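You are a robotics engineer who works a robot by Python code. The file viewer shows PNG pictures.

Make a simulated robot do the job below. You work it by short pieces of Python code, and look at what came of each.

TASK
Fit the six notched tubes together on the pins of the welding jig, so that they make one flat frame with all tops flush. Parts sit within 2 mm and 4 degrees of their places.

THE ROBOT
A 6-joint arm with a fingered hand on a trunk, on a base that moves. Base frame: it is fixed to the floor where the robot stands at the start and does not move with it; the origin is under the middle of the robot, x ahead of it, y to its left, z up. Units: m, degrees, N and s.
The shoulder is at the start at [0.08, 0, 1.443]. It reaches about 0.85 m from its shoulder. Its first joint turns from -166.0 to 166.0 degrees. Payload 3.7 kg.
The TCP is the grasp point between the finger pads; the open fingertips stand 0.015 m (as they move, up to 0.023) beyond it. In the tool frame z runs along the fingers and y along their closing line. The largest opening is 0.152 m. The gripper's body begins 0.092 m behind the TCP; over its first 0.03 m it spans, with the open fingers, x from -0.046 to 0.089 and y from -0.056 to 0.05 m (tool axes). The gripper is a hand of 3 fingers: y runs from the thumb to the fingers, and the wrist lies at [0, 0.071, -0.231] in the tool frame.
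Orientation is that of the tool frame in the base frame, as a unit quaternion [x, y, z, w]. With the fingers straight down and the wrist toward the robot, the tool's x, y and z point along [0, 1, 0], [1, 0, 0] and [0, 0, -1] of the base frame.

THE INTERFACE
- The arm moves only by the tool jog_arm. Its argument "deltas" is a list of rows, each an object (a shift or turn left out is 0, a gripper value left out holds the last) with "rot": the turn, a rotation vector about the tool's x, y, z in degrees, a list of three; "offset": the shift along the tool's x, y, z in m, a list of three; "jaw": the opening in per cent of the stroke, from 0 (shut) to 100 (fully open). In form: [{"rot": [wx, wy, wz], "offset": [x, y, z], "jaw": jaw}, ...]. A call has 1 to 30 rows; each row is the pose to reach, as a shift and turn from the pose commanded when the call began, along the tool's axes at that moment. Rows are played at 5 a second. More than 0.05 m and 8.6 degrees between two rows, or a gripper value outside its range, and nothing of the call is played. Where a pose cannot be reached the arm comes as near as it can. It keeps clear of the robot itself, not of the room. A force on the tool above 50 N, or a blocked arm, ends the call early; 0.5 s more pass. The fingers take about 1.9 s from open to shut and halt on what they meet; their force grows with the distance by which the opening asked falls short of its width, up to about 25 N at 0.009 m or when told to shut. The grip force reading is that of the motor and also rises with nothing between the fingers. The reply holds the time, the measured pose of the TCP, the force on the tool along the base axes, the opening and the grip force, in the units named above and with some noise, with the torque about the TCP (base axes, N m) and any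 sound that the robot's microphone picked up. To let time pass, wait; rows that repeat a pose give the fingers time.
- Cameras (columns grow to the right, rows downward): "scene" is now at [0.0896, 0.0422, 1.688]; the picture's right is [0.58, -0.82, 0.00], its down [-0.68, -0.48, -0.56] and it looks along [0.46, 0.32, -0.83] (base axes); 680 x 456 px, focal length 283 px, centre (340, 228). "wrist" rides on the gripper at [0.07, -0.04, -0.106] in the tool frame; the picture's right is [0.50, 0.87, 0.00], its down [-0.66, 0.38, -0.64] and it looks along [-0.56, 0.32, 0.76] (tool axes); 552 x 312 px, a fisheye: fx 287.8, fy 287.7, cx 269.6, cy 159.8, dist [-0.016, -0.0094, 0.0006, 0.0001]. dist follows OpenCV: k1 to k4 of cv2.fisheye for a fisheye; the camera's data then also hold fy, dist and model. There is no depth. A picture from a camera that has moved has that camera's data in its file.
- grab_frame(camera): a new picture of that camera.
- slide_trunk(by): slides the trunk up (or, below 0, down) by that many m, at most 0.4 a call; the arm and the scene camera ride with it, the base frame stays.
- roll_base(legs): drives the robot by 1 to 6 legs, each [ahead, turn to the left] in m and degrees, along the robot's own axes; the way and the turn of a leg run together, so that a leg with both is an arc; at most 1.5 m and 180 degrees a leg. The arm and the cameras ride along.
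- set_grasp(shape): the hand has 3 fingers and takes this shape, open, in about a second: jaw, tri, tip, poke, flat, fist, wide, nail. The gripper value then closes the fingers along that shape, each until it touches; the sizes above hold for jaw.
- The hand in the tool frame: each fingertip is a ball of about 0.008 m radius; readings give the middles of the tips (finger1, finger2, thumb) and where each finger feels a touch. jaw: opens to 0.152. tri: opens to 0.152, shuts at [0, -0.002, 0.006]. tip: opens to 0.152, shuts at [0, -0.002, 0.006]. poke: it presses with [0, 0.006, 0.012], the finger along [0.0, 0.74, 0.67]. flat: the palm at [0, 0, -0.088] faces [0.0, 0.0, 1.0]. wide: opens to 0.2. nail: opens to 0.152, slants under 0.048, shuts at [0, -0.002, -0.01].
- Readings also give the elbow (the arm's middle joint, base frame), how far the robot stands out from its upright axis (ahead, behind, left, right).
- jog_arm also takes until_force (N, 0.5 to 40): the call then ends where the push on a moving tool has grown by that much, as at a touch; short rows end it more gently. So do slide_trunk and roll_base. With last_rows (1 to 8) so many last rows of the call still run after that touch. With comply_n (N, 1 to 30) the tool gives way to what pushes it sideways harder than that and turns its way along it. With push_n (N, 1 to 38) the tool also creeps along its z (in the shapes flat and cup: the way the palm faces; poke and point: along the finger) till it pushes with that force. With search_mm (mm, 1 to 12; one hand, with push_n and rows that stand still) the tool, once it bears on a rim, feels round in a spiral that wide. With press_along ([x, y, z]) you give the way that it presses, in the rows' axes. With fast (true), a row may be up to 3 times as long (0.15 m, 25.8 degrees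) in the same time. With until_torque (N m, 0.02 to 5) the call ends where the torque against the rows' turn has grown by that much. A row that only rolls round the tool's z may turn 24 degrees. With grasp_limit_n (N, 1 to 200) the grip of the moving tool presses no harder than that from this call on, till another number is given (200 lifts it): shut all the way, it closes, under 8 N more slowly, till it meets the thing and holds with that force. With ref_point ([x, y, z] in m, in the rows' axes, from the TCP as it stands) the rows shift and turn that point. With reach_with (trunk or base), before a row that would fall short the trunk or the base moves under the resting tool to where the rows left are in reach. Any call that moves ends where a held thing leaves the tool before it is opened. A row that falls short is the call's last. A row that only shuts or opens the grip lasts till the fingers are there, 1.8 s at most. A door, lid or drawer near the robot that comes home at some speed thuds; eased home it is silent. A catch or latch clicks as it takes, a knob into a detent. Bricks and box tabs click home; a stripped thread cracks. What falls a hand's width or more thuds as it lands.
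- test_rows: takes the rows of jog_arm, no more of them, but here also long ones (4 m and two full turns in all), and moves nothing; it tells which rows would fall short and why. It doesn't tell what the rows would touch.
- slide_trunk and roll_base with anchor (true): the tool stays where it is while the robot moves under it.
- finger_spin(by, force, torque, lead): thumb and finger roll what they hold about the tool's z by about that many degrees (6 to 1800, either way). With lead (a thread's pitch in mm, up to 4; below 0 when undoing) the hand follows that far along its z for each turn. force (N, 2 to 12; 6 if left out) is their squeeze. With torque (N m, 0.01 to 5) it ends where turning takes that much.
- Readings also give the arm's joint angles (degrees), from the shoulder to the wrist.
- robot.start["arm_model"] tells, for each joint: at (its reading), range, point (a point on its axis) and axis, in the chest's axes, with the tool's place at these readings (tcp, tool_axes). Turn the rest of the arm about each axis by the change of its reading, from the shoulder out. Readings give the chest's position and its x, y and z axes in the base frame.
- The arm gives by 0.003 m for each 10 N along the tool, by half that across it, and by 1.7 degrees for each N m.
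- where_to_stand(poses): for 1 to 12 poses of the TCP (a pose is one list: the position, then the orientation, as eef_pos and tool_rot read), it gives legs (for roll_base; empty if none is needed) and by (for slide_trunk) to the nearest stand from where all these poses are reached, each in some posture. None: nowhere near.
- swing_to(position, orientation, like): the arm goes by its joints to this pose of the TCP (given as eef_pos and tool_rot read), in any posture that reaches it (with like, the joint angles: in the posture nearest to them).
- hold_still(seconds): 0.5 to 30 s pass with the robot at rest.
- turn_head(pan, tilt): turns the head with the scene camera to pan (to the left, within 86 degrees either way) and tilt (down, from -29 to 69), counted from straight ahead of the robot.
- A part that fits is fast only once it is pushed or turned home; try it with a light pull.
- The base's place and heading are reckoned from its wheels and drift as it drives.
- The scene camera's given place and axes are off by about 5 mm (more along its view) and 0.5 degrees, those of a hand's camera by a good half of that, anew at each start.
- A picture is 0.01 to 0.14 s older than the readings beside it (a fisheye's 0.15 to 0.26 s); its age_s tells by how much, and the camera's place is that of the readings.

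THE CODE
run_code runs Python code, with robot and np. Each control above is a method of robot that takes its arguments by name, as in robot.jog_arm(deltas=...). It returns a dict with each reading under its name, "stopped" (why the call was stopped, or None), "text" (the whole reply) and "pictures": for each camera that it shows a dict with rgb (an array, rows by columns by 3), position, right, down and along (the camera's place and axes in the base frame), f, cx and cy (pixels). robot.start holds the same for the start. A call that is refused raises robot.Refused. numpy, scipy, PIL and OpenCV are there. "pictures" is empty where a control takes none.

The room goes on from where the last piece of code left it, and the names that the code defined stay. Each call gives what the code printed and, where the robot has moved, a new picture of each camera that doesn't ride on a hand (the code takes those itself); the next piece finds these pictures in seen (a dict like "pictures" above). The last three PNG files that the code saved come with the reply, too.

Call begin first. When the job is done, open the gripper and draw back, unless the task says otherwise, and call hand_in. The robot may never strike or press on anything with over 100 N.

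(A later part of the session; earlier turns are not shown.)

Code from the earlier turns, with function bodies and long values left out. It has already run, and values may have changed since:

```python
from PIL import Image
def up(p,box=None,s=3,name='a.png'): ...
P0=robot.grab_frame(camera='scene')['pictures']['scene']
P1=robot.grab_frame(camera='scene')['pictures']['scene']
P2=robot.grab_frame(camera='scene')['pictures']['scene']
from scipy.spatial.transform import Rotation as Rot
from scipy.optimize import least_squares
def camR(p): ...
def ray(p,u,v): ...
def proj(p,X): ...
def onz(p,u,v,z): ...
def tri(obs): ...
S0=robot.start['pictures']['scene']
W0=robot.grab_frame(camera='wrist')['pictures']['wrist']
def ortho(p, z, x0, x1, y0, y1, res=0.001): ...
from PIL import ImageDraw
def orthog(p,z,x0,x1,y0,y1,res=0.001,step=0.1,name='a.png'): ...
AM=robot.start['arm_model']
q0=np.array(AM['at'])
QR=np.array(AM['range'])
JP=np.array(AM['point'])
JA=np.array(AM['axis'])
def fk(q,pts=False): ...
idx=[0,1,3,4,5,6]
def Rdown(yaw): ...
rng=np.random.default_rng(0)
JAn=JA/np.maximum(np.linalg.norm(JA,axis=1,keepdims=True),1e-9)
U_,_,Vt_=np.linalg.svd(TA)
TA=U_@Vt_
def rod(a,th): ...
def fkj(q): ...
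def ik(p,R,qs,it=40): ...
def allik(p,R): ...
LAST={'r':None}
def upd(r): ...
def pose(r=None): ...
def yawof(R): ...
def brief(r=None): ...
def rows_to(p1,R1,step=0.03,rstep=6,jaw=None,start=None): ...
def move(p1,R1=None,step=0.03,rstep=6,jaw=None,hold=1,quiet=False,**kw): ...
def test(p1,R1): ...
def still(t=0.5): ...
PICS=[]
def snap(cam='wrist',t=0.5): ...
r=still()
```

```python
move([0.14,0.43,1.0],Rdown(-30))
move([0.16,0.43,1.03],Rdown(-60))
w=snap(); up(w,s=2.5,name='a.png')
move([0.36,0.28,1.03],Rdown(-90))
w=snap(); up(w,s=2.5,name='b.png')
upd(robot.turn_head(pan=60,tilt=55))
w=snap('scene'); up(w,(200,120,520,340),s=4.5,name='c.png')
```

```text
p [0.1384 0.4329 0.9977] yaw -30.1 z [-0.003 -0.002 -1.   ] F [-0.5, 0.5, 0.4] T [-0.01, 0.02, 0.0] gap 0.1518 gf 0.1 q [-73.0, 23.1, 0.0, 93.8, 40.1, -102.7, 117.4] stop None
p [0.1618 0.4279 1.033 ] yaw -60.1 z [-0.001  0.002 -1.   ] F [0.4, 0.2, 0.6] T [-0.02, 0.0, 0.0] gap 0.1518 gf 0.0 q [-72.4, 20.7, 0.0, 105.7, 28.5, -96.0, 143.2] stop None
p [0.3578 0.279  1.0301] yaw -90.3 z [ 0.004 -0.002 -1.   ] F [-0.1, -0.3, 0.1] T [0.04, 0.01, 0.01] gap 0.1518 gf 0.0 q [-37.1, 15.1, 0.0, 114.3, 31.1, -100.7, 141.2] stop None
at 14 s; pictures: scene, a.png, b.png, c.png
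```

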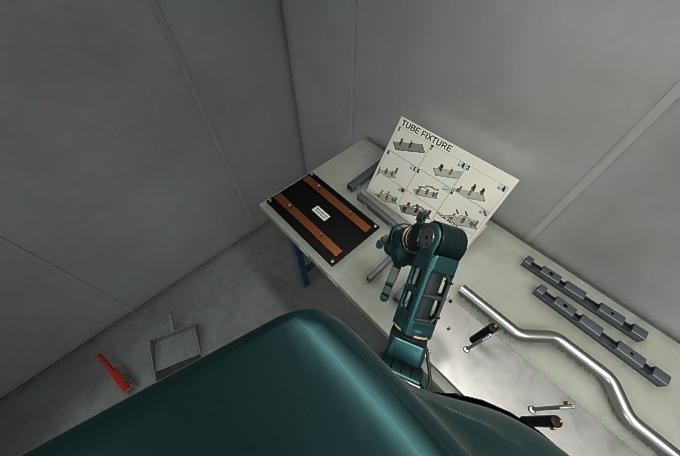

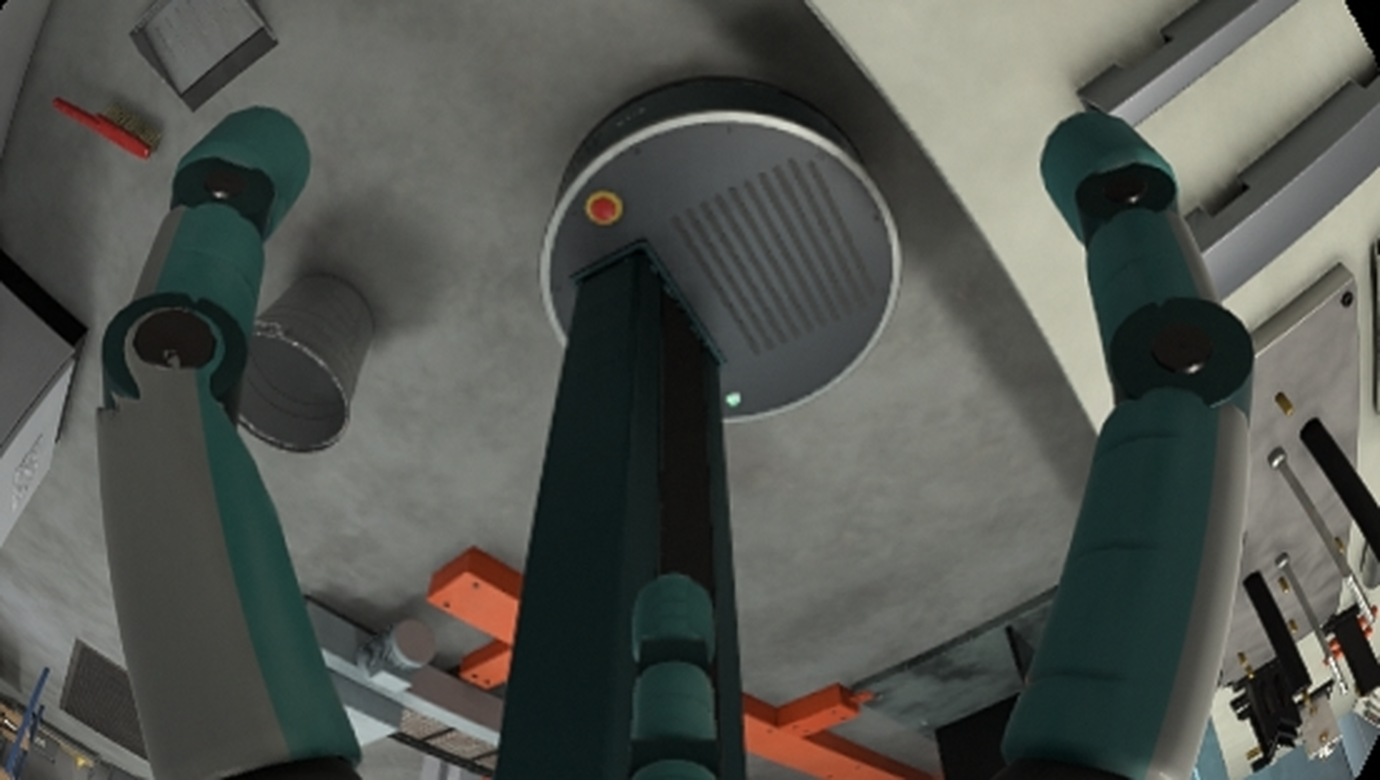

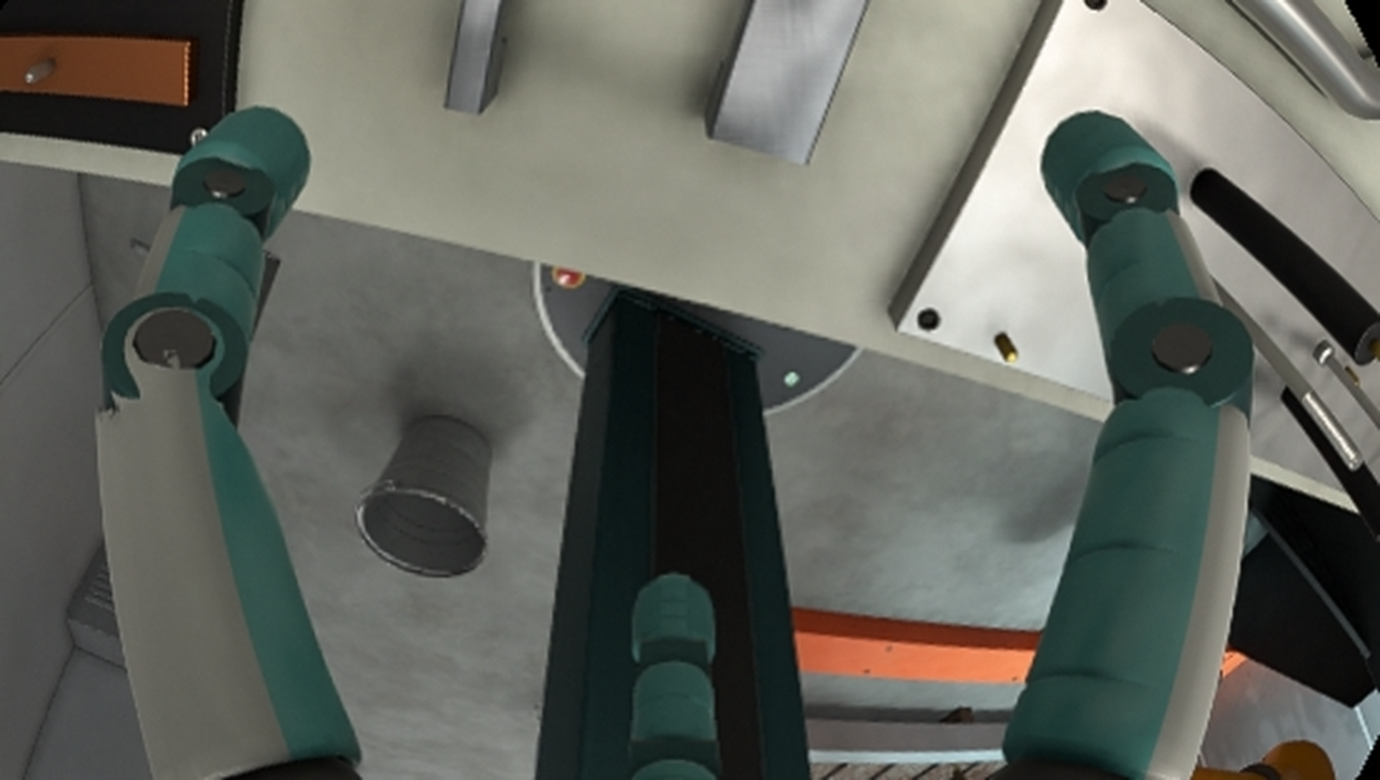

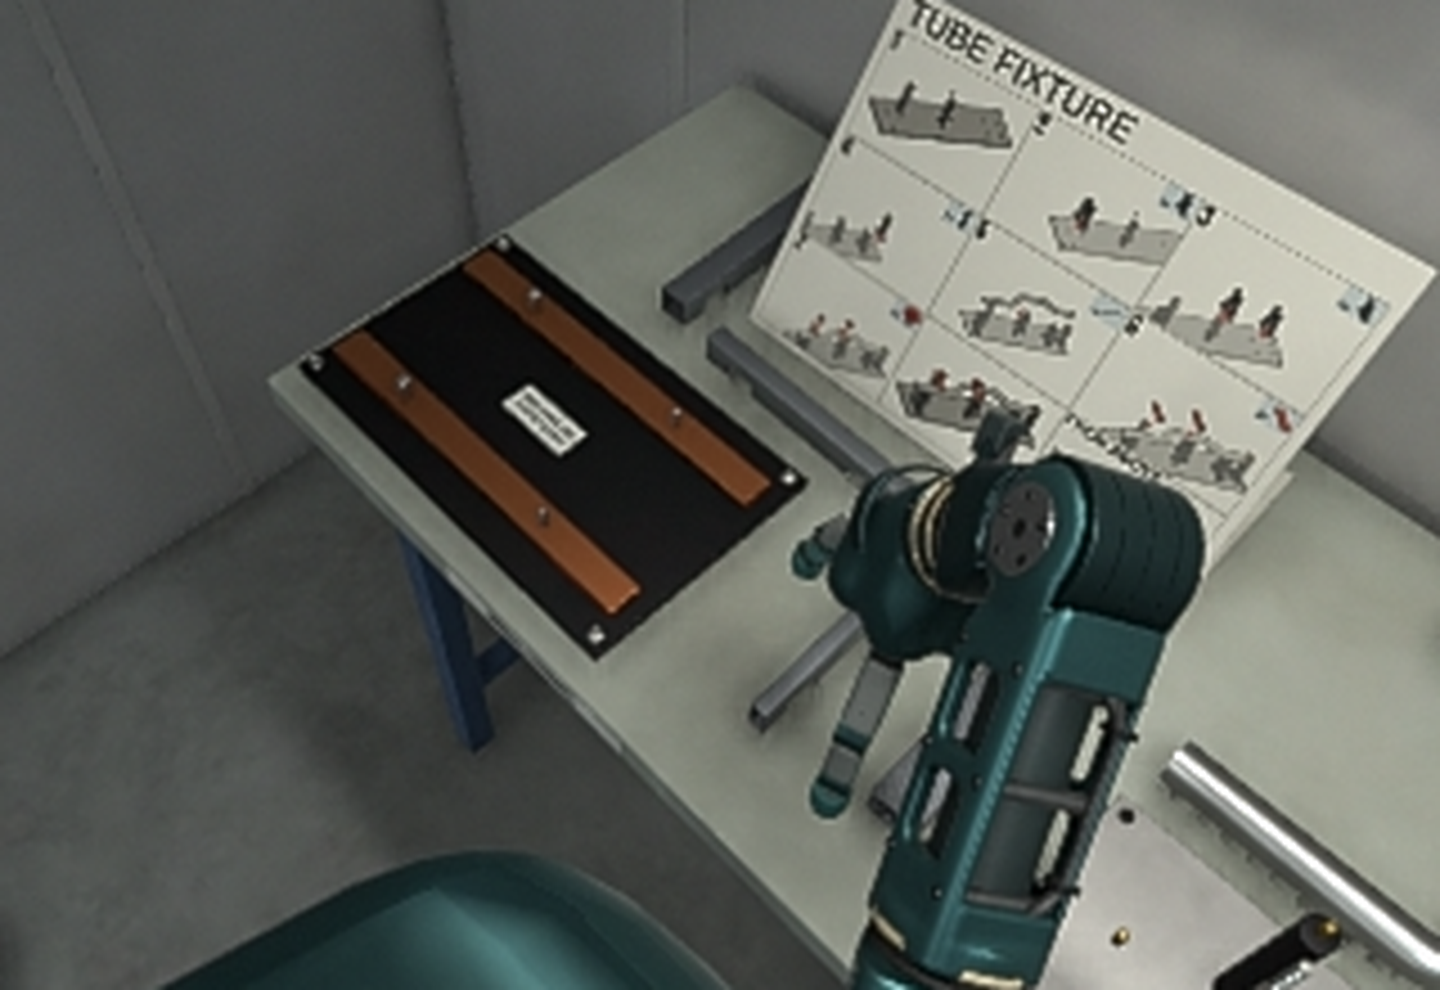

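```python
TH=np.radians(12.8); RB=Rot.from_euler('z',TH).as_matrix()
def toB(X): return np.asarray(X)@RB
def frB(X): return RB@np.asarray(X,float)
print('legs')
for p,u,v in [(W0,295,66.5),(W0,238.5,216.5),(W0,220,266.5),(PICS[2],200+478/4.5,120+745/4.5),(P0,1150/2.4,848/2.4),(P0,1392/2.4,783/2.4),(P1,732/2,640/2),(P1,816/2,502/2)]:
    print(toB(onz(p,u,v,0)).round(3))
print('bucket',toB(onz(PICS[1],445/2.5,450/2.5,0)).round(2),toB(onz(PICS[0],330/2.5,320/2.5,0)).round(2))
print('dustpan',[toB(onz(P2,u/2,v/2,0)).round(2) for u,v in [(328,824),(424,802),(385,685),(240,748),(272,840)]])
print('wall',[toB(onz(P2,u/2,v/2,0)).round(2) for u,v in [(320,665),(570,545),(5,820)]])
print('orange',[toB(onz(PICS[0],u/2.5,v/2.5,0.05)).round(2) for u,v in [(475,548),(430,590),(840,688)]])
print('table',[toB(onz(PICS[2],200+u/4.5,120+v/4.5,0.855)).round(3) for u,v in [(268,378),(740,85),(620,735)]])
print('column',[ (onz(PICS[0],u/2.5,v/2.5,0.25)).round(3) for u,v in [(645,245),(575,278),(722,362),(720,115),(895,260),(545,260)]])
print('base',tri([(PICS[0],604/2.5,208/2.5),(W0,347/2,55/2),(PICS[1],568/2.5,273/2.5)]))
print('colcorner',tri([(PICS[0],645/2.5,243/2.5),(W0,340/2,95/2),(PICS[1],620/2.5,291/2.5)]))
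print('sign',[tri([(S0,150+u/5,90+v/5),(P0,a/2.4,b/2.4),(P2,c/2,d/2)]) for u,v,a,b,c,d in [(647,100,229,496,894,367),(1252,246,585,439,1144,524),(620,510,325,706,808,503),(1138,669,636,641,997,674)]])
```

```text
legs
[0.409 0.089 0.   ]
[ 0.408 -0.895  0.   ]
[ 0.406 -1.574  0.   ]
[0.421 0.734 0.   ]
[ 0.406 -0.906  0.   ]
[ 0.413 -1.584  0.   ]
[ 0.396 -0.901  0.   ]
[ 0.394 -1.588  0.   ]
bucket [-0.71  0.39  0.  ] [-0.72  0.37  0.  ]
dustpan [array([-0.49,  0.86,  0.  ]), array([-0.27,  0.78,  0.  ]), array([-0.29,  1.15,  0.  ]), array([-0.67,  1.19,  0.  ]), array([-0.62,  0.9 ,  0.  ])]
wall [array([-0.44,  1.33, -0.  ]), array([ 0.41,  1.33, -0.  ]), array([-1.2 ,  1.32,  0.  ])]
orange [array([-1.02, -0.26,  0.05]), array([-1.28, -0.29,  0.05]), array([-0.76, -1.56,  0.05])]
table [array([0.327, 0.768, 0.855]), array([0.901, 0.769, 0.855]), array([0.326, 0.325, 0.855])]
column [array([-0.066,  0.111,  0.25 ]), array([-0.181,  0.116,  0.25 ]), array([-0.068, -0.124,  0.25 ]), array([0.114, 0.227, 0.25 ]), array([ 0.238, -0.082,  0.25 ]), array([-0.201,  0.163,  0.25 ])]
base (array([-0.07900967,  0.19444365,  0.26204025]), [array([ 0.1, -0.8]), array([-0.1,  0. ]), array([0.3, 0.6])])
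colcorner (array([-0.06444668,  0.12179028,  0.26134897]), [array([-1.3, -0.4]), array([-0.9,  2. ]), array([-0.3, -1.3])])
sign [(array([0.68638223, 0.71434162, 1.10845115]), [array([0.4, 0.3]), array([-1.2, -1.5]), array([-0.8,  1. ])]), (array([0.79247135, 0.30570664, 1.10665707]), [array([-0.1, -0.1]), array([-0.6, -1.4]), array([-0.8,  1.6])]), (array([0.53097587, 0.6602927 , 0.86493426]), [array([0.3, 0.5]), array([-0.9, -1. ]), array([-0.4,  0.5])]), (array([0.64497519, 0.26677916, 0.84645722]), [array([-0.,  0.]), array([-0.6, -1. ]), array([-0.5,  1.2])])]
at 14 s; pictures: none, as the robot has not moved
```

```python
def reachB(base,zc,pB,yawB):
    u,v,h=base; Rh=Rot.from_euler('z',h,degrees=True).as_matrix()
    p=Rh.T@(np.array(pB)-[u,v,zc]); R=Rdown(yawB-h)
    rad=np.degrees(np.arctan2(p[1],p[0]-0.08)); rel=(yawB-h-rad+180)%360-180; sg=-np.sign(rel)
    q,e=ik(p,R,[-rad,25,0,70,30*sg,-80,abs(rel)*sg])
    m=np.min(np.minimum(q-QR[:,0],QR[:,1]-q)[idx])
    return (min(m,q[3]-20) if e<1 else -e),q
T=[((0.385,0.563),180),((0.53,0.563),180),((0.456,0.43),-90),((0.456,0.70),-90),((0.51,0.16),-90),((0.50,0.27),-90),((0.615,0.42),180),((0.65,0.58),-90)]
for base in [(0.05,0.22,30),(0.05,0.1,30),(0.06,0.0,30),(0.1,0.3,30),(0.15,0.35,30),(0.08,0.15,30)]:
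  for zc in [1.44,1.38]:
    print(base,zc,[[int(reachB(base,zc,(*t,z),y)[0]) for z in (0.87,0.97)] for t,y in T])
T2=[((0.746,-0.28),180),((0.83,-0.21),180)]
for base in [(0.28,-0.45,20),(0.25,-0.45,20),(0.3,-0.5,20)]:
  for zc in [1.44,1.38]:
    print(base,zc,[[int(reachB(base,zc,(*t,z),y)[0]) for z in (0.87,0.97,1.05)] for t,y in T2])
```

```text
(0.05, 0.22, 30) 1.44 [[40, 23], [35, 32], [30, 14], [5, 36], [10, -30], [16, 0], [20, 13], [-73, -27]]
(0.05, 0.22, 30) 1.38 [[30, 13], [36, 27], [20, 4], [32, 31], [0, -76], [6, -40], [15, 10], [-43, -4]]
(0.05, 0.1, 30) 1.44 [[30, 28], [-38, 18], [43, 26], [-85, -36], [18, 2], [27, 11], [-3, 29], [-128, -82]]
(0.05, 0.1, 30) 1.38 [[34, 18], [-2, 33], [33, 16], [-53, -13], [8, -31], [18, 2], [27, 24], [-98, -62]]
(0.06, 0.0, 30) 1.44 [[-45, 5], [-103, -56], [34, 36], [-150, -107], [26, 10], [38, 21], [-57, -3], [-176, -132]]
(0.06, 0.0, 30) 1.38 [[-14, 26], [-73, -37], [40, 27], [-122, -87], [17, 2], [27, 11], [-25, 20], [-148, -112]]
(0.1, 0.3, 30) 1.44 [[38, 19], [34, 25], [21, 4], [43, 32], [2, -79], [6, -52], [6, 3], [-4, 31]]
(0.1, 0.3, 30) 1.38 [[27, 8], [28, 20], [11, -26], [36, 22], [-42, -129], [-19, -101], [4, 1], [27, 21]]
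(0.15, 0.35, 30) 1.44 [[32, 13], [31, 22], [13, -13], [40, 27], [-14, -121], [-8, -103], [-6, -12], [37, 20]]
(0.15, 0.35, 30) 1.38 [[20, 3], [25, 16], [4, -70], [34, 16], [-80, -175], [-65, -154], [-10, -15], [27, 11]]
(0.08, 0.15, 30) 1.44 [[38, 21], [19, 38], [38, 20], [-34, 23], [11, -21], [21, 5], [32, 22], [-81, -34]]
(0.08, 0.15, 30) 1.38 [[28, 12], [39, 28], [27, 10], [4, 28], [1, -67], [11, -17], [25, 18], [-51, -13]]
(0.28, -0.45, 20) 1.44 [[19, 13, 9], [29, 20, 15]]
(0.28, -0.45, 20) 1.38 [[15, 10, 5], [23, 16, 12]]
(0.25, -0.45, 20) 1.44 [[18, 12, 8], [20, 19, 15]]
(0.25, -0.45, 20) 1.38 [[14, 9, 5], [22, 16, 12]]
(0.3, -0.5, 20) 1.44 [[29, 21, 15], [30, 26, 21]]
(0.3, -0.5, 20) 1.38 [[24, 16, 6], [30, 22, 17]]
at 14 s; pictures: none, as the robot has not moved
```

```python
def baseB(r=None):
    r=r or LAST['r']; x,y,h=r['robot x, y, heading']; b=toB([x,y,0]); return np.array([b[0],b[1],h-np.degrees(TH)])
def wrap(a): return (a+180)%360-180
def drive(u,v,h,back=False):
    b=baseB(); d=np.array([u,v])-b[:2]; a=np.degrees(np.arctan2(d[1],d[0])); L=np.linalg.norm(d)
    if back: a+=180; L=-L
    legs=[[0,wrap(a-b[2])],[L,0]]+([[0,wrap(h-a)]] if h is not None else [])
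    legs=[[float(x),float(y)] for x,y in legs if abs(x)>1e-3 or abs(y)>0.3]
    r=upd(robot.roll_base(legs=legs)); print(np.round(legs,3).tolist(),'->',baseB().round(3),r['stopped']); return r
r=drive(0.06,0.22,30); print(r['text'])
upd(robot.turn_head(pan=0,tilt=55))
w=snap('scene'); up(w,(170,100,540,340),s=4,name='c.png')
```

```text
[[0.0, 88.672], [0.227, 0.0], [0.0, -45.772]] -> [ 0.054  0.219 30.8  ] None
time_s: 21.7
eef_pos: [0.0678, 0.6769, 1.0303]
tool_rot: [0.929, 0.371, 0.0, 0.0]
contact_force: [0.6, 0.4, -0.1]
wrist_torque: [0.0, 0.01, -0.02]
finger_gap: 0.1518
grasp_force: 0.0
shape: jaw
fingertips: [[0.0728, 0.0425, 0.0063], [-0.073, 0.0423, 0.0061], [-0.0004, -0.084, 0.0063]]
joint angles: [-37.0, 15.1, 0.0, 114.3, 31.3, -100.6, 141.2]
elbow: [0.0807, 0.4024, 1.122]
trunk travel left (down, up): [-0.803, 0.037]
robot x, y, heading: [0.0039, 0.2252, 43.6]
stands out: [0.454, 0.268, 0.374, 0.304]
chest position: [0.0022, 0.2268, 1.4421]
chest axes: [[0.7219, 0.692, 0.0], [-0.692, 0.7219, -0.0005], [-0.0003, 0.0004, 1.0]]
head pan, tilt: [60.0, 55.0]
at 24 s; pictures: scene, c.png
```

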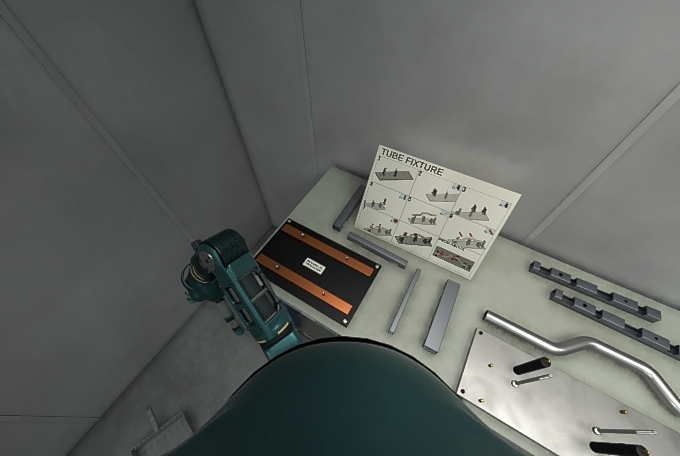

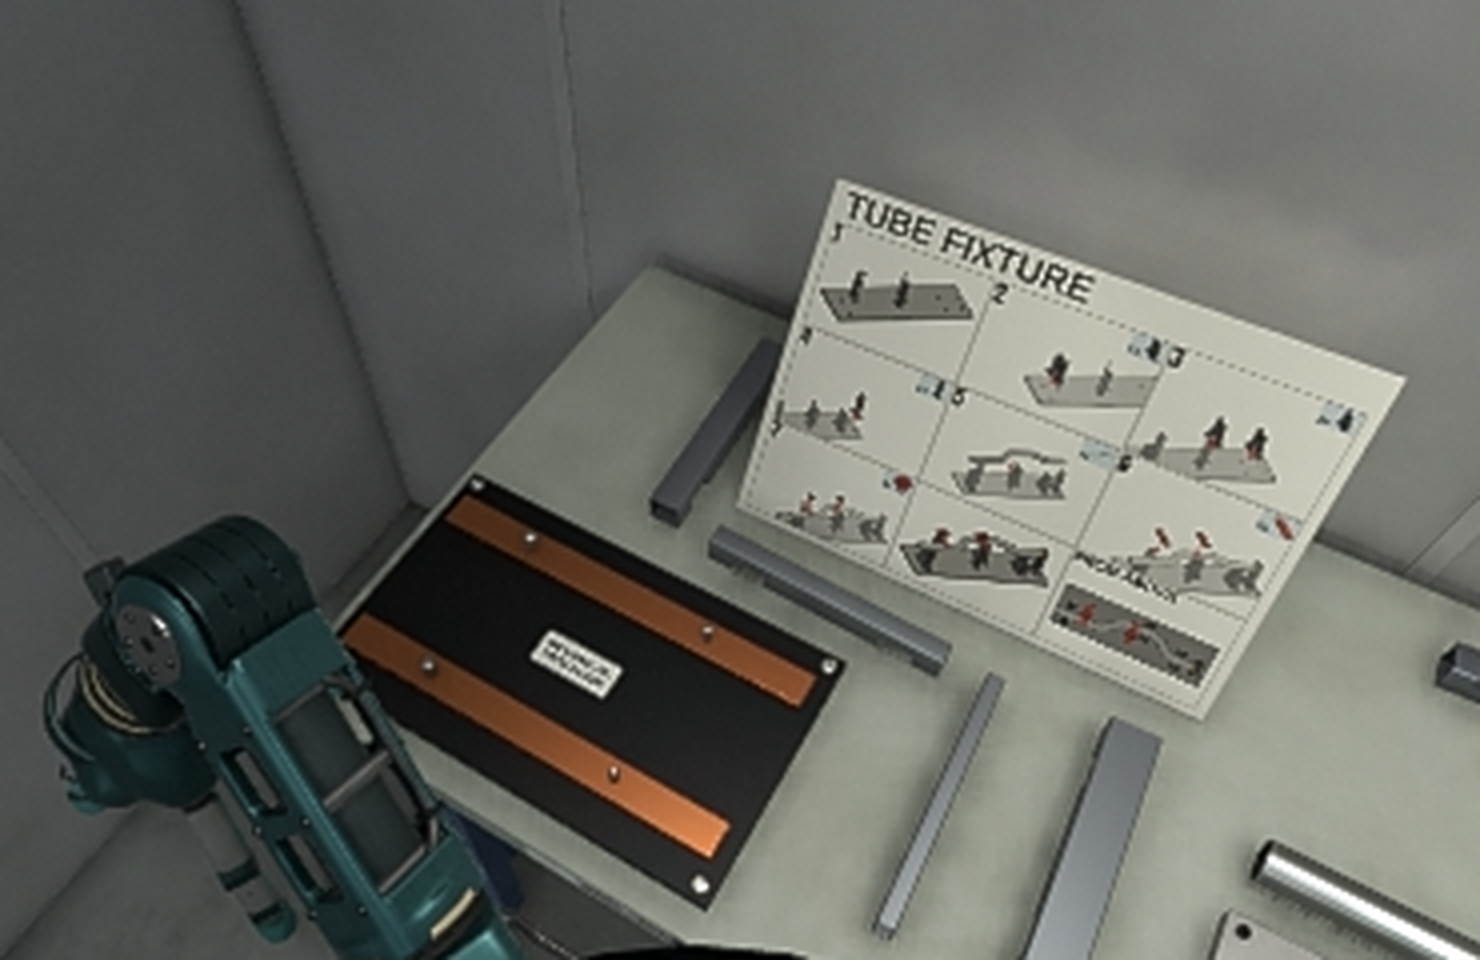

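```python
def RdB(yawB): return Rdown(yawB+np.degrees(TH))
def mB(u,v,z,yawB=None,R=None,**kw):
    if R is None: R=RdB(yawB) if yawB is not None else None
    return move(frB([u,v,z]),R,**kw)
def poseB(r=None):
    p,R=pose(r); return np.r_[toB(p),wrap(yawof(R)-np.degrees(TH))]
def sheet(ps,name='a.png',s=1.5,cols=2):
    ims=[Image.fromarray(p['rgb'] if isinstance(p,dict) else p) if not isinstance(p,Image.Image) else p for p in ps]
    ims=[i.resize((int(i.width*s),int(i.height*s)),Image.LANCZOS) for i in ims]
    W=max(i.width for i in ims);H=max(i.height for i in ims)
    S=Image.new('RGB',(W*cols,H*((len(ims)+cols-1)//cols)))
    for k,i in enumerate(ims):
        if isinstance(ps[k],dict) and 'id' in ps[k]: ImageDraw.Draw(i).text((20,5),str(ps[k]['id']),fill='yellow')
        S.paste(i,((k%cols)*W,(k//cols)*H))
    S.save(name)
L=[]
for u,v,z,y in [(0.46,0.68,0.98,-70),(0.55,0.66,0.97,-90),(0.55,0.55,0.97,-90),(0.46,0.56,0.95,-90),(0.42,0.50,0.93,-110),(0.55,0.47,0.95,-110)]:
    mB(u,v,z,y); L.append(snap())
sheet(L)
```

```text
p [0.2961 0.762  0.9826] yaw -57.4 z [ 0.001  0.002 -1.   ] F [-0.8, -0.5, -0.4] T [0.03, 0.0, -0.03] gap 0.1518 gf 0.2 q [-13.1, 38.2, 0.0, 63.1, 36.0, -83.7, 116.0] stop None
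p [0.3903 0.7682 0.9691] yaw -77.5 z [-0.004 -0.    -1.   ] F [-0.2, -0.2, 0.4] T [-0.04, -0.01, 0.02] gap 0.1518 gf 0.1 q [-6.6, 49.2, 0.0, 38.5, 34.2, -65.0, 119.4] stop None
p [0.4158 0.6581 0.9691] yaw -77.3 z [-0.002  0.002 -1.   ] F [0.1, 0.0, -0.2] T [-0.03, -0.02, -0.01] gap 0.1518 gf 0.1 q [4.2, 33.6, 0.0, 68.7, 35.4, -83.0, 118.7] stop None
p [0.3241 0.6474 0.9489] yaw -77.0 z [ 0.004 -0.004 -1.   ] F [0.3, -0.1, -0.3] T [0.0, 0.02, 0.02] gap 0.1518 gf 0.0 q [-3.2, 19.7, 0.0, 88.3, 32.0, -83.9, 127.5] stop None
p [0.301  0.5807 0.9294] yaw -97.1 z [ 0. -0. -1.] F [-0.5, 0.0, -0.2] T [0.01, 0.01, 0.02] gap 0.1518 gf 0.0 q [-1.0, 5.3, 0.0, 104.1, 24.0, -77.0, 143.4] stop None
p [0.432  0.5788 0.9516] yaw -97.1 z [-0.002  0.    -1.   ] F [0.0, 0.5, -0.1] T [0.03, 0.02, -0.01] gap 0.1518 gf 0.1 q [11.6, 23.1, 0.0, 83.0, 30.4, -79.8, 131.0] stop None
at 36 s; pictures: scene, a.png
```

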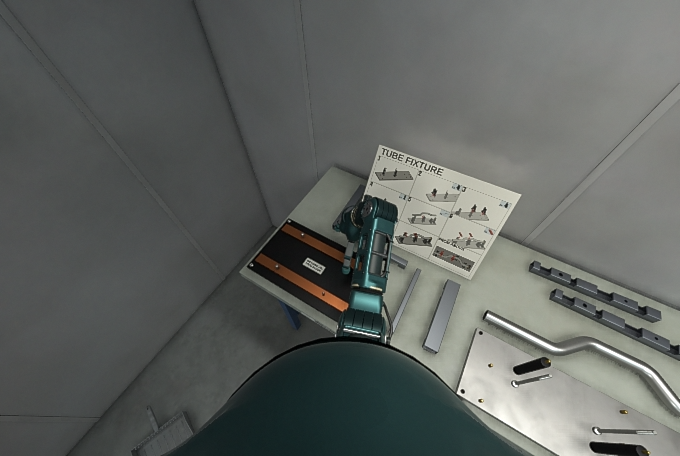

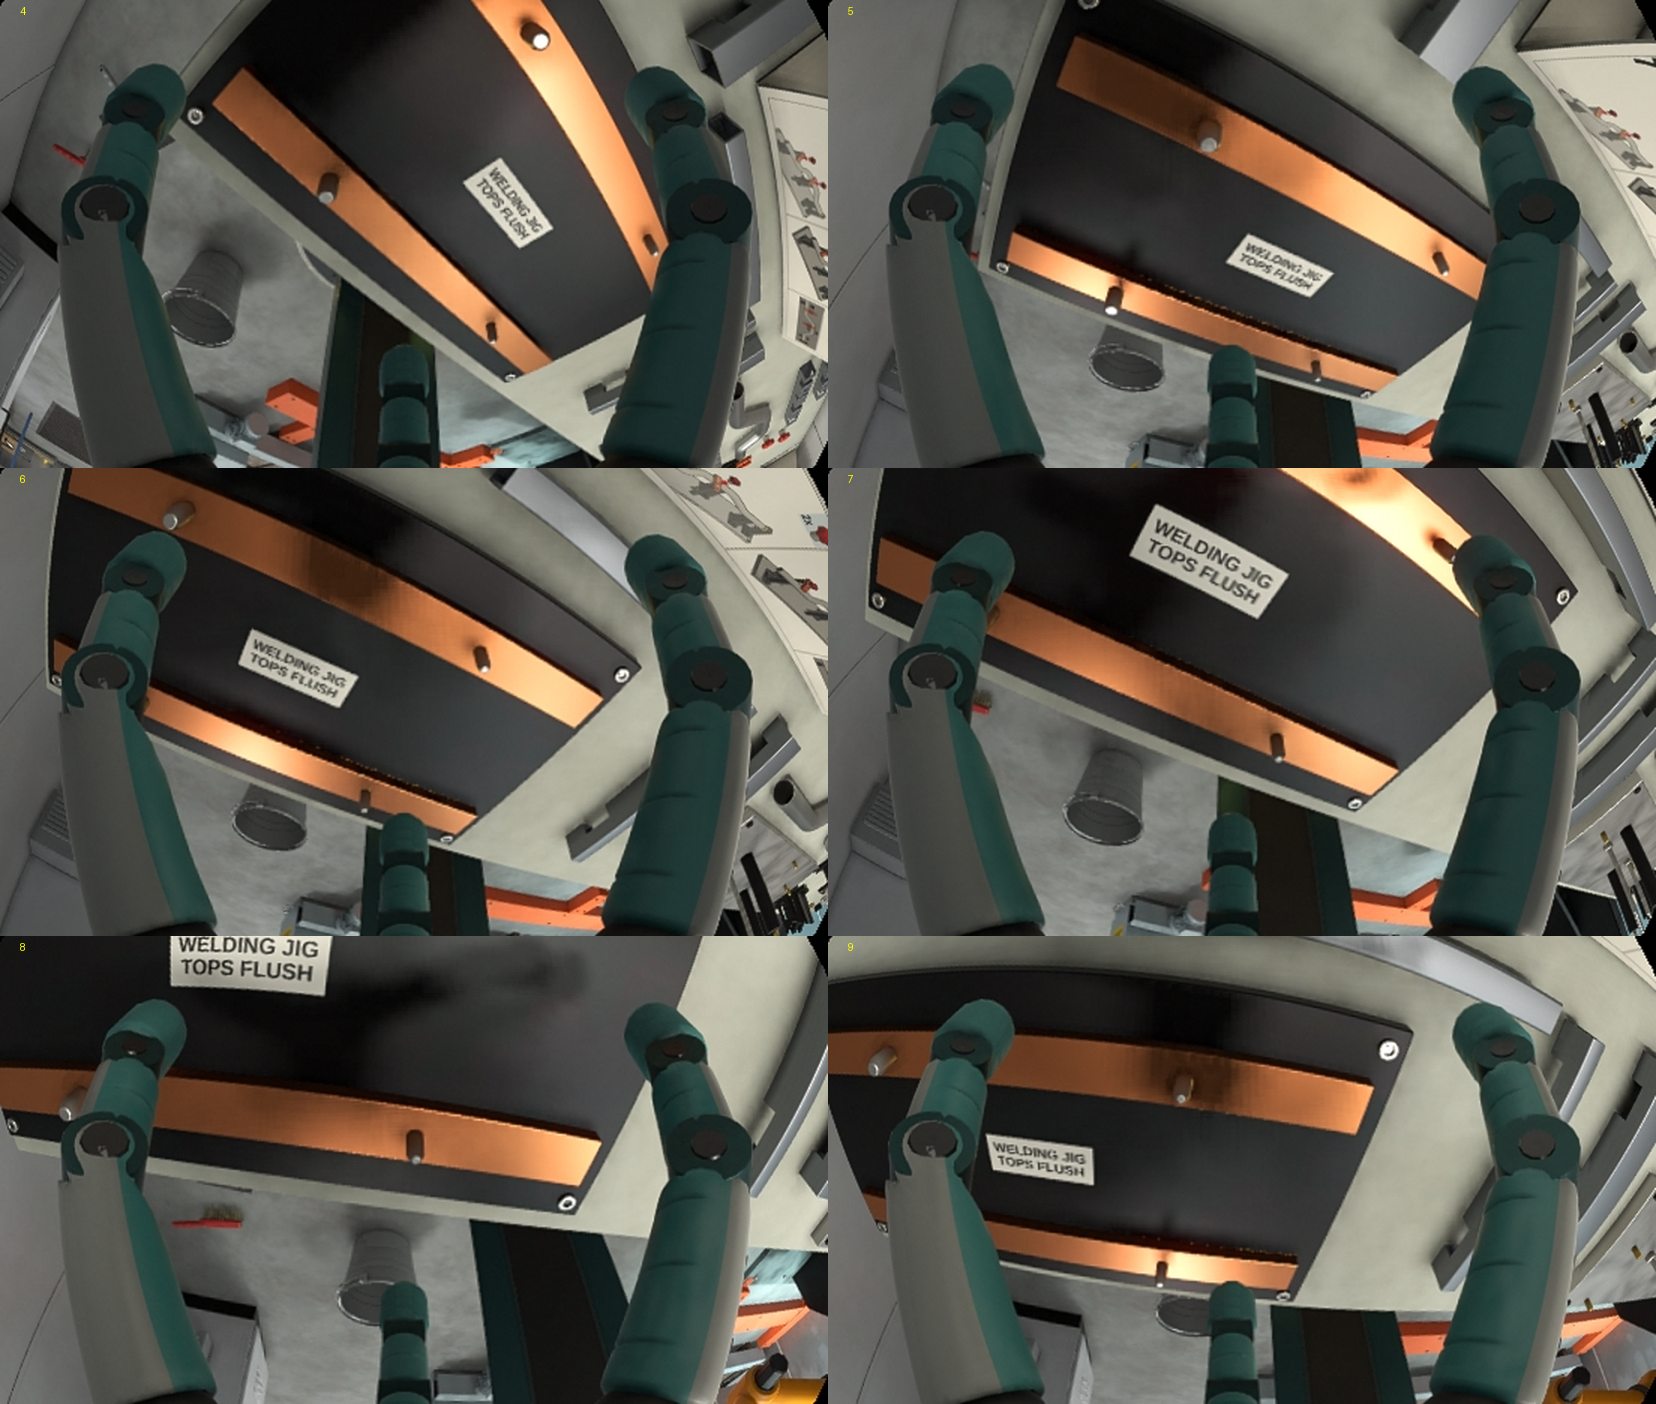

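```python
L=[]
for u,v,z,y in [(0.58,0.33,0.96,-105),(0.52,0.22,0.96,-120)]:
    print(test(frB([u,v,z]),RdB(y))[:40])
    mB(u,v,z,y); L.append(snap())
mB(0.42,0.45,1.04,-110)
def swing(u,v,z,yawB=None,R=None,like=None):
    R=RdB(yawB) if R is None else R
    kw={} if like is None else {'like':[float(x) for x in like]}
    r=upd(robot.swing_to(position=frB([u,v,z]).tolist(),orientation=Rot.from_matrix(R).as_quat().tolist(),**kw)); brief(r); return r
swing(0.42,0.45,1.04,180,like=[-10,20,0,100,-25,-90,-140])
for u,v,z,y in [(0.45,0.52,0.98,180),(0.45,0.42,0.96,165),(0.52,0.58,0.94,180),(0.38,0.58,0.94,190)]:
    mB(u,v,z,y); L.append(snap())
sheet(L)
```

```text
every row is in reach
fingertips at the 
p [0.4894 0.4499 0.9582] yaw -92.6 z [ 0.     0.002 -1.   ] F [0.0, 0.1, -0.9] T [-0.02, 0.02, -0.01] gap 0.1518 gf 0.0 q [31.0, 24.8, 0.0, 81.8, 38.5, -93.1, 112.3] stop None
every row is in reach
fingertips at the 
p [0.4605 0.3309 0.9608] yaw -106.7 z [ 0.004 -0.003 -1.   ] F [0.3, 0.1, -0.1] T [-0.02, 0.01, 0.03] gap 0.1518 gf 0.1 q [46.7, 15.2, 0.0, 97.7, 39.0, -98.8, 115.1] stop None
p [0.312  0.5315 1.0416] yaw -97.3 z [-0.004  0.    -1.   ] F [-0.2, -0.3, 0.5] T [0.0, 0.0, -0.02] gap 0.1518 gf 0.0 q [7.3, 9.5, 0.0, 125.5, 28.5, -103.1, 148.6] stop None
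p [0.3086 0.5331 1.0388] yaw -167.1 z [ 0.001  0.002 -1.   ] F [-1.3, -0.5, -0.7] T [0.01, 0.0, 0.01] gap 0.1518 gf 0.0 q [-8.9, 8.5, 0.0, 126.4, -24.9, -100.9, -152.4] stop None
p [0.3264 0.6056 0.9805] yaw -167.1 z [ 0. -0. -1.] F [-0.1, -0.2, 0.0] T [-0.01, -0.02, 0.02] gap 0.1518 gf 0.0 q [-13.8, 14.2, 0.0, 103.5, -27.0, -87.4, -141.3] stop None
p [0.3443 0.5068 0.962 ] yaw 177.4 z [-0.004 -0.001 -1.   ] F [-1.2, -0.5, 0.0] T [0.01, 0.0, -0.02] gap 0.1518 gf 0.0 q [-3.2, 4.8, 0.0, 111.9, -29.2, -88.6, -137.2] stop None
p [0.3787 0.6824 0.9408] yaw -167.5 z [ 0.005  0.003 -1.   ] F [-0.5, 0.5, 0.0] T [0.0, 0.0, 0.06] gap 0.1518 gf 0.0 q [-13.5, 28.4, 0.0, 71.8, -28.5, -71.4, -133.0] stop None
p [0.2406 0.649  0.9405] yaw -156.9 z [-0.006 -0.001 -1.   ] F [0.3, -0.1, -0.3] T [0.03, 0.03, 0.0] gap 0.1518 gf 0.0 q [-27.4, 11.2, 0.0, 98.9, -28.6, -82.1, -135.1] stop None
at 57 s; pictures: scene, a.png
```

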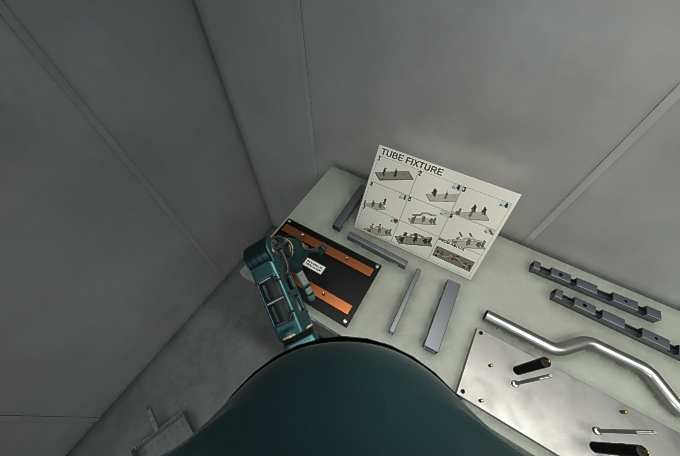

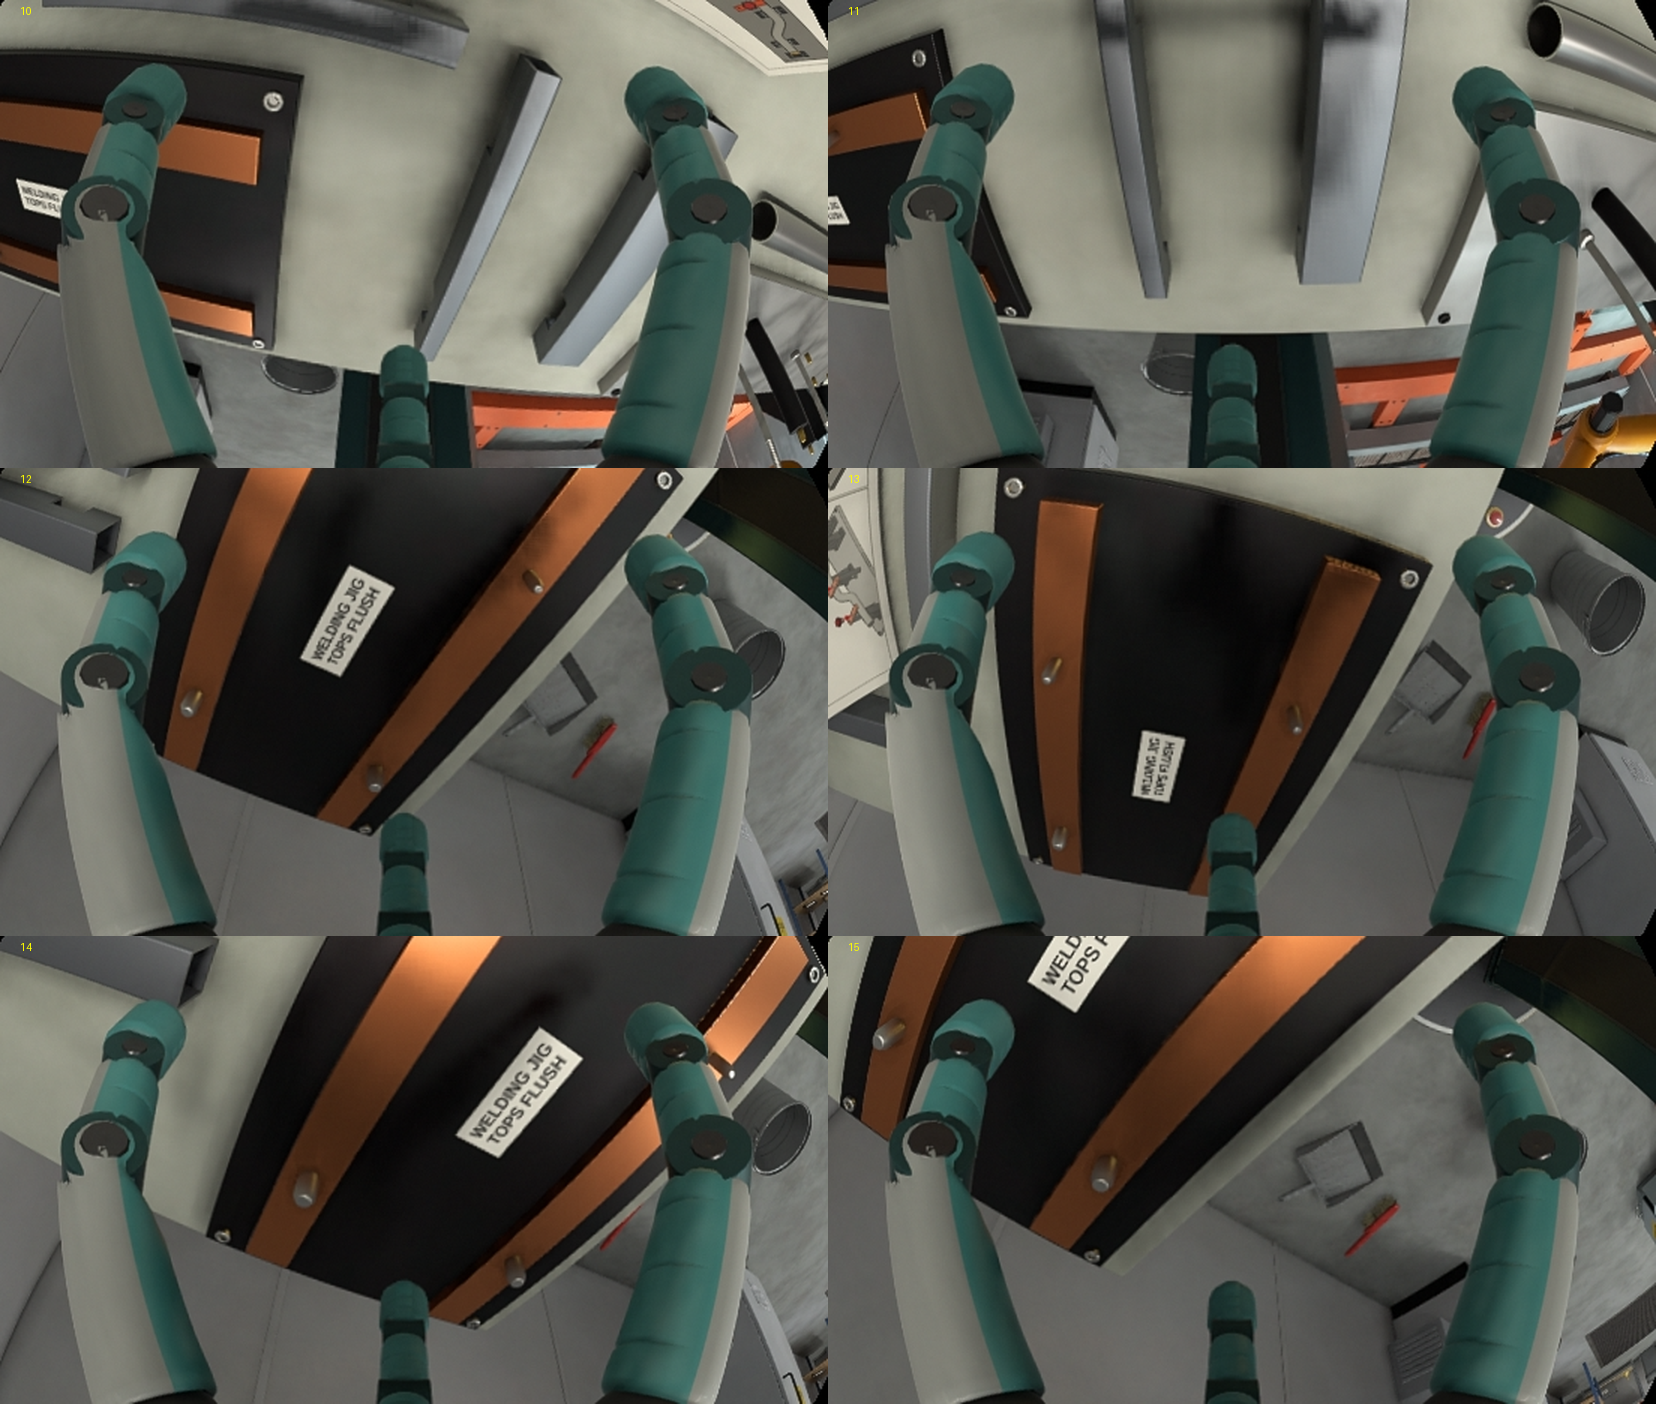

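```python
for p in PICS:
    if p['cam']=='wrist': print(p['id'],((p['position']-p['tcp'])@p['Rt']*1000).round(1),np.degrees(Rot.from_matrix(p['Rt'].T@camR(p)).as_rotvec()).round(2))
# marks from the sheets (1.5x)
raw={4:dict(Lfl=(498,157),Lfr=(553,229),Lnr=(522,248),Lnl=(463,182),Snl=(195,116),Snr=(510,378),Pfl=(540,41),Pnl=(326,197),Pnr=(492,339),Pfr=(654,251)),
5:dict(Lfl=(1248,234),Lfr=(1334,274),Lnr=(1315,298),Lnl=(1227,262),Snl=(1002,267),Snr=(1366,394),Pfl=(1209,144),Pnl=(1111,309),Pfr=(1444,270)),
6:dict(Lfl=(254,629),Lfr=(359,677),Lnr=(340,708),Lnl=(238,662),Sfr=(622,675),Snr=(447,838),Snl=(57,680),Pfl=(170,523),Pfr=(485,666)),
7:dict(Lfl=(1156,505),Lfr=(1289,574),Lnr=(1258,619),Lnl=(1130,555),Snl=(878,601),Snr=(1355,803),Sfr=(1564,596),Pnr=(1279,759)),
8:dict(Lnl=(171,986),Lnr=(325,996),Snl=(13,1126),Snr=(567,1202),Pnr=(416,1160),Pnl=(65,1113)),
9:dict(Lfl=(986,1135),Lfr=(1093,1149),Lnr=(1094,1185),Lnl=(992,1170),Sfr=(1388,1050),Snr=(1284,1296),Pfl=(875,1069),Pfr=(1181,1098),Pnr=(1160,1284)),
10:dict(Sfr=(273,101),Snr=(258,344),Lfl=(16,179)),
11:dict(Sfr=(919,58),Snr=(1011,312)),
12:dict(Lfr=(350,566),Lnr=(395,587),Lnl=(340,677),Lfl=(300,660),Snr=(664,480),Snl=(365,829),Pnr=(538,588),Pfl=(187,711),Pnl=(375,788)),
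13:dict(Lfr=(1142,731),Lnr=(1185,737),Lnl=(1169,802),Lfl=(1132,797),Sfr=(1013,487),Snr=(1410,578),Pfr=(1047,680),Pnr=(1298,731),Pfl=(1058,847),Sfl=(1038,861)),
14:dict(Lfr=(540,1027),Lnr=(583,1057),Lnl=(498,1158),Lfl=(456,1136),Sfl=(222,1236),Snl=(474,1323),Snr=(815,974),Pfl=(303,1200),Pnl=(517,1283),Pnr=(731,1074)),
15:dict(Lfl=(1027,981),Lnl=(1075,1012),Sfl=(849,1103),Snl=(1092,1255),Pfl=(880,1042),Pnl=(1100,1185))}
OBS=[]
for i,d in raw.items():
    k=(i-4)%6
    for n,(X,Y) in d.items(): OBS.append([i,n,(X-(k%2)*828+.5)/1.5-.5,(Y-(k//2)*468+.5)/1.5-.5])
def corr(p,c):
    q=dict(p); R=camR(p); R2=R@Rot.from_rotvec(c[3:6]).as_matrix()
    q['position']=p['position']+R@c[:3]; q['right'],q['down'],q['along']=R2.T
    return q
def bundle(OBS,c0=np.zeros(6),verbose=True):
    names=sorted({o[1] for o in OBS}); X0=[tri([(PICS[i],u,v) for i,n,u,v in OBS if n==m])[0] for m in names]
    def f(x):
        cs={i:corr(PICS[i],x[:6]) for i in {o[0] for o in OBS}}
        return np.concatenate([proj(cs[i],x[6+3*names.index(n):9+3*names.index(n)])-[u,v] for i,n,u,v in OBS])
    s=least_squares(f,np.r_[c0,np.ravel(X0)],loss='soft_l1',f_scale=0.7,x_scale=0.001)
    res=s.fun.reshape(-1,2)
    if verbose:
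        print('c',(s.x[:3]*1000).round(2),np.degrees(s.x[3:6]).round(2),'rms',np.sqrt((res**2).mean()))
        for i in sorted({o[0] for o in OBS}): 
            m=[k for k,o in enumerate(OBS) if o[0]==i]; print(i,res[m].mean(0).round(2),res[m].std(0).round(2))
    return s.x[:6],{n:s.x[6+3*k:9+3*k] for k,n in enumerate(names)}
CW,PT=bundle(OBS)
for n,X in PT.items(): print(n,(toB(X)*1000).round(1))
```

```text
0 [  68.9  -40.6 -106.3] [-36.35 -20.9   57.32]
1 [  69.2  -39.9 -106.2] [-36.34 -20.89  57.39]
4 [  69.8  -40.  -106.8] [-36.44 -20.89  57.53]
5 [  69.   -39.8 -104.7] [-36.33 -20.95  57.52]
6 [  68.8  -40.  -105.6] [-36.27 -20.85  57.58]
7 [  70.   -40.4 -107.8] [-36.29 -20.84  57.48]
8 [  69.2  -39.7 -105.7] [-36.23 -21.02  57.47]
9 [  69.2  -40.6 -106.7] [-36.32 -20.97  57.42]
10 [  70.   -40.7 -106.9] [-36.34 -21.    57.43]
11 [  71.3  -39.  -107.7] [-36.33 -21.    57.48]
12 [  70.1  -39.7 -106.6] [-36.29 -20.96  57.62]
13 [  71.4  -40.1 -107.2] [-36.33 -20.99  57.4 ]
14 [  70.8  -39.7 -106.5] [-36.34 -21.01  57.43]
15 [  69.7  -39.6 -106.2] [-36.42 -20.86  57.25]
c [-0.83 -3.58  5.38] [ 0.15  0.34 -0.17] rms 0.7894602492658117
4 [ 0.37 -0.39] [0.67 0.61]
5 [-1.37  1.61] [1.   0.42]
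6 [-0.06  0.08] [0.69 0.78]
7 [-0.28  0.03] [0.58 0.29]
8 [-0.   0.1] [0.58 0.57]
9 [ 0.43 -0.22] [0.41 0.36]
10 [ 1.12 -0.05] [0.63 0.21]
11 [-0.3   0.08] [0.29 0.28]
12 [0.16 0.02] [0.31 0.43]
13 [ 0.28 -0.08] [0.43 0.65]
14 [-0.25  0.01] [0.49 0.28]
15 [-0.59 -0.68] [0.62 0.62]
Lfl [475.  607.4 859.1]
Lfr [475.6 536.9 859.3]
Lnl [447.1 607.3 858.7]
Lnr [447.5 536.4 858.9]
Pfl [530.9 664.1 885.1]
Pfr [531.8 489.7 884.3]
Pnl [390.8 664.1 885.4]
Pnr [390.8 488.9 885.2]
Sfl [564.5 752.5 858.5]
Sfr [565.  394.2 861.2]
Snl [357.1 749.8 860.1]
Snr [357.9 393.2 860.6]
at 57 s; pictures: none, as the robot has not moved
```

```python
for i in range(4):
    w=snap(); r=w['r']; print(r['eef_pos'],r['tool_rot'],w['position'],w['along'],r['joint angles'],r['chest position'],r['robot x, y, heading'])
for i in range(6):
    r=upd(robot.jog_arm(deltas=[{'offset':[0.002,0,0]}]*2)); a=r['eef_pos']
    w=snap(); r=w['r']; print(a,r['eef_pos'],r['tool_rot'],w['position'],w['along'],r['joint angles'],r['chest position'])
print(r['text'])
```

```text
[0.2405, 0.6494, 0.9408] [0.834, -0.552, -0.001, 0.001] [0.3045 0.6008 1.0469] [-0.519   0.3852 -0.7631] [-27.4, 11.3, 0.0, 98.8, -28.7, -82.1, -135.0] [0.0032, 0.2254, 1.4422] [0.0039, 0.2252, 43.6]
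[0.2405, 0.6494, 0.9408] [0.834, -0.552, -0.001, 0.001] [0.3045 0.6008 1.0469] [-0.519   0.3851 -0.7631] [-27.4, 11.3, 0.0, 98.8, -28.7, -82.1, -135.0] [0.0032, 0.2254, 1.4422] [0.0039, 0.2252, 43.6]
[0.2405, 0.6493, 0.9408] [0.834, -0.552, -0.001, 0.001] [0.3046 0.6008 1.0469] [-0.5191  0.3851 -0.7631] [-27.4, 11.3, 0.0, 98.8, -28.7, -82.1, -135.0] [0.0032, 0.2254, 1.4422] [0.0039, 0.2252, 43.6]
[0.2405, 0.6494, 0.9408] [0.834, -0.552, -0.001, 0.001] [0.3046 0.6008 1.0469] [-0.5191  0.3851 -0.763 ] [-27.4, 11.3, 0.0, 98.8, -28.7, -82.1, -135.0] [0.0033, 0.2254, 1.4422] [0.0039, 0.2252, 43.6]
[0.2398, 0.6475, 0.9407] [0.2397, 0.6474, 0.9406] [0.834, -0.552, -0.001, 0.001] [0.306  0.5977 1.0472] [-0.5173  0.3852 -0.7642] [-27.3, 11.0, 0.0, 99.2, -28.6, -82.1, -135.2] [0.0033, 0.2254, 1.4422]
[0.2416, 0.6447, 0.941] [0.2416, 0.6447, 0.9408] [0.834, -0.552, -0.001, 0.001] [0.3071 0.5964 1.0463] [-0.5187  0.386  -0.7628] [-27.1, 10.7, 0.0, 99.6, -28.5, -82.1, -135.4] [0.0033, 0.2255, 1.4422]
[0.2427, 0.6429, 0.9406] [0.2426, 0.6428, 0.9405] [0.834, -0.552, -0.001, 0.001] [0.3085 0.5943 1.0463] [-0.5189  0.3853 -0.7631] [-26.8, 10.5, 0.0, 99.8, -28.4, -82.0, -135.7] [0.0032, 0.2255, 1.4422]
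[0.2443, 0.6409, 0.9412] [0.2444, 0.641, 0.9411] [0.834, -0.552, -0.001, 0.001] [0.3089 0.5924 1.0462] [-0.5185  0.3867 -0.7627] [-26.6, 10.2, 0.0, 100.2, -28.3, -82.0, -135.9] [0.0032, 0.2255, 1.4422]
[0.2435, 0.6392, 0.9406] [0.2435, 0.6392, 0.9406] [0.834, -0.552, -0.001, 0.001] [0.3091 0.5903 1.0466] [-0.5171  0.3857 -0.7641] [-26.3, 9.9, 0.0, 100.6, -28.2, -82.0, -136.1] [0.0033, 0.2255, 1.4422]
[0.244, 0.6378, 0.94] [0.2441, 0.6377, 0.94] [0.834, -0.552, -0.001, 0.001] [0.3097 0.5885 1.0463] [-0.5184  0.3871 -0.7625] [-26.3, 9.7, 0.0, 100.8, -28.1, -82.0, -136.2] [0.0033, 0.2255, 1.4422]
time_s: 65.0
eef_pos: [0.2441, 0.6377, 0.94]
tool_rot: [0.834, -0.552, -0.001, 0.001]
contact_force: [0.6, -0.8, -1.1]
mean force: [0.07, -0.25, -0.24]
wrist_torque: [0.01, -0.01, -0.02]
finger_gap: 0.1518
grasp_force: 0.0
shape: jaw
fingertips: [[0.0728, 0.0425, 0.0063], [-0.073, 0.0423, 0.0061], [-0.0004, -0.084, 0.0063]]
joint angles: [-26.3, 9.7, 0.0, 100.8, -28.1, -82.0, -136.2]
elbow: [0.0926, 0.368, 1.1117]
trunk travel left (down, up): [-0.803, 0.037]
robot x, y, heading: [0.0039, 0.2252, 43.6]
stands out: [0.55, 0.268, 0.304, 0.304]
chest position: [0.0033, 0.2255, 1.4422]
chest axes: [[0.7214, 0.6926, -0.0001], [-0.6926, 0.7214, -0.0001], [0.0, 0.0001, 1.0]]
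head pan, tilt: [-0.1, 55.0]
at 65 s; pictures: scene
```

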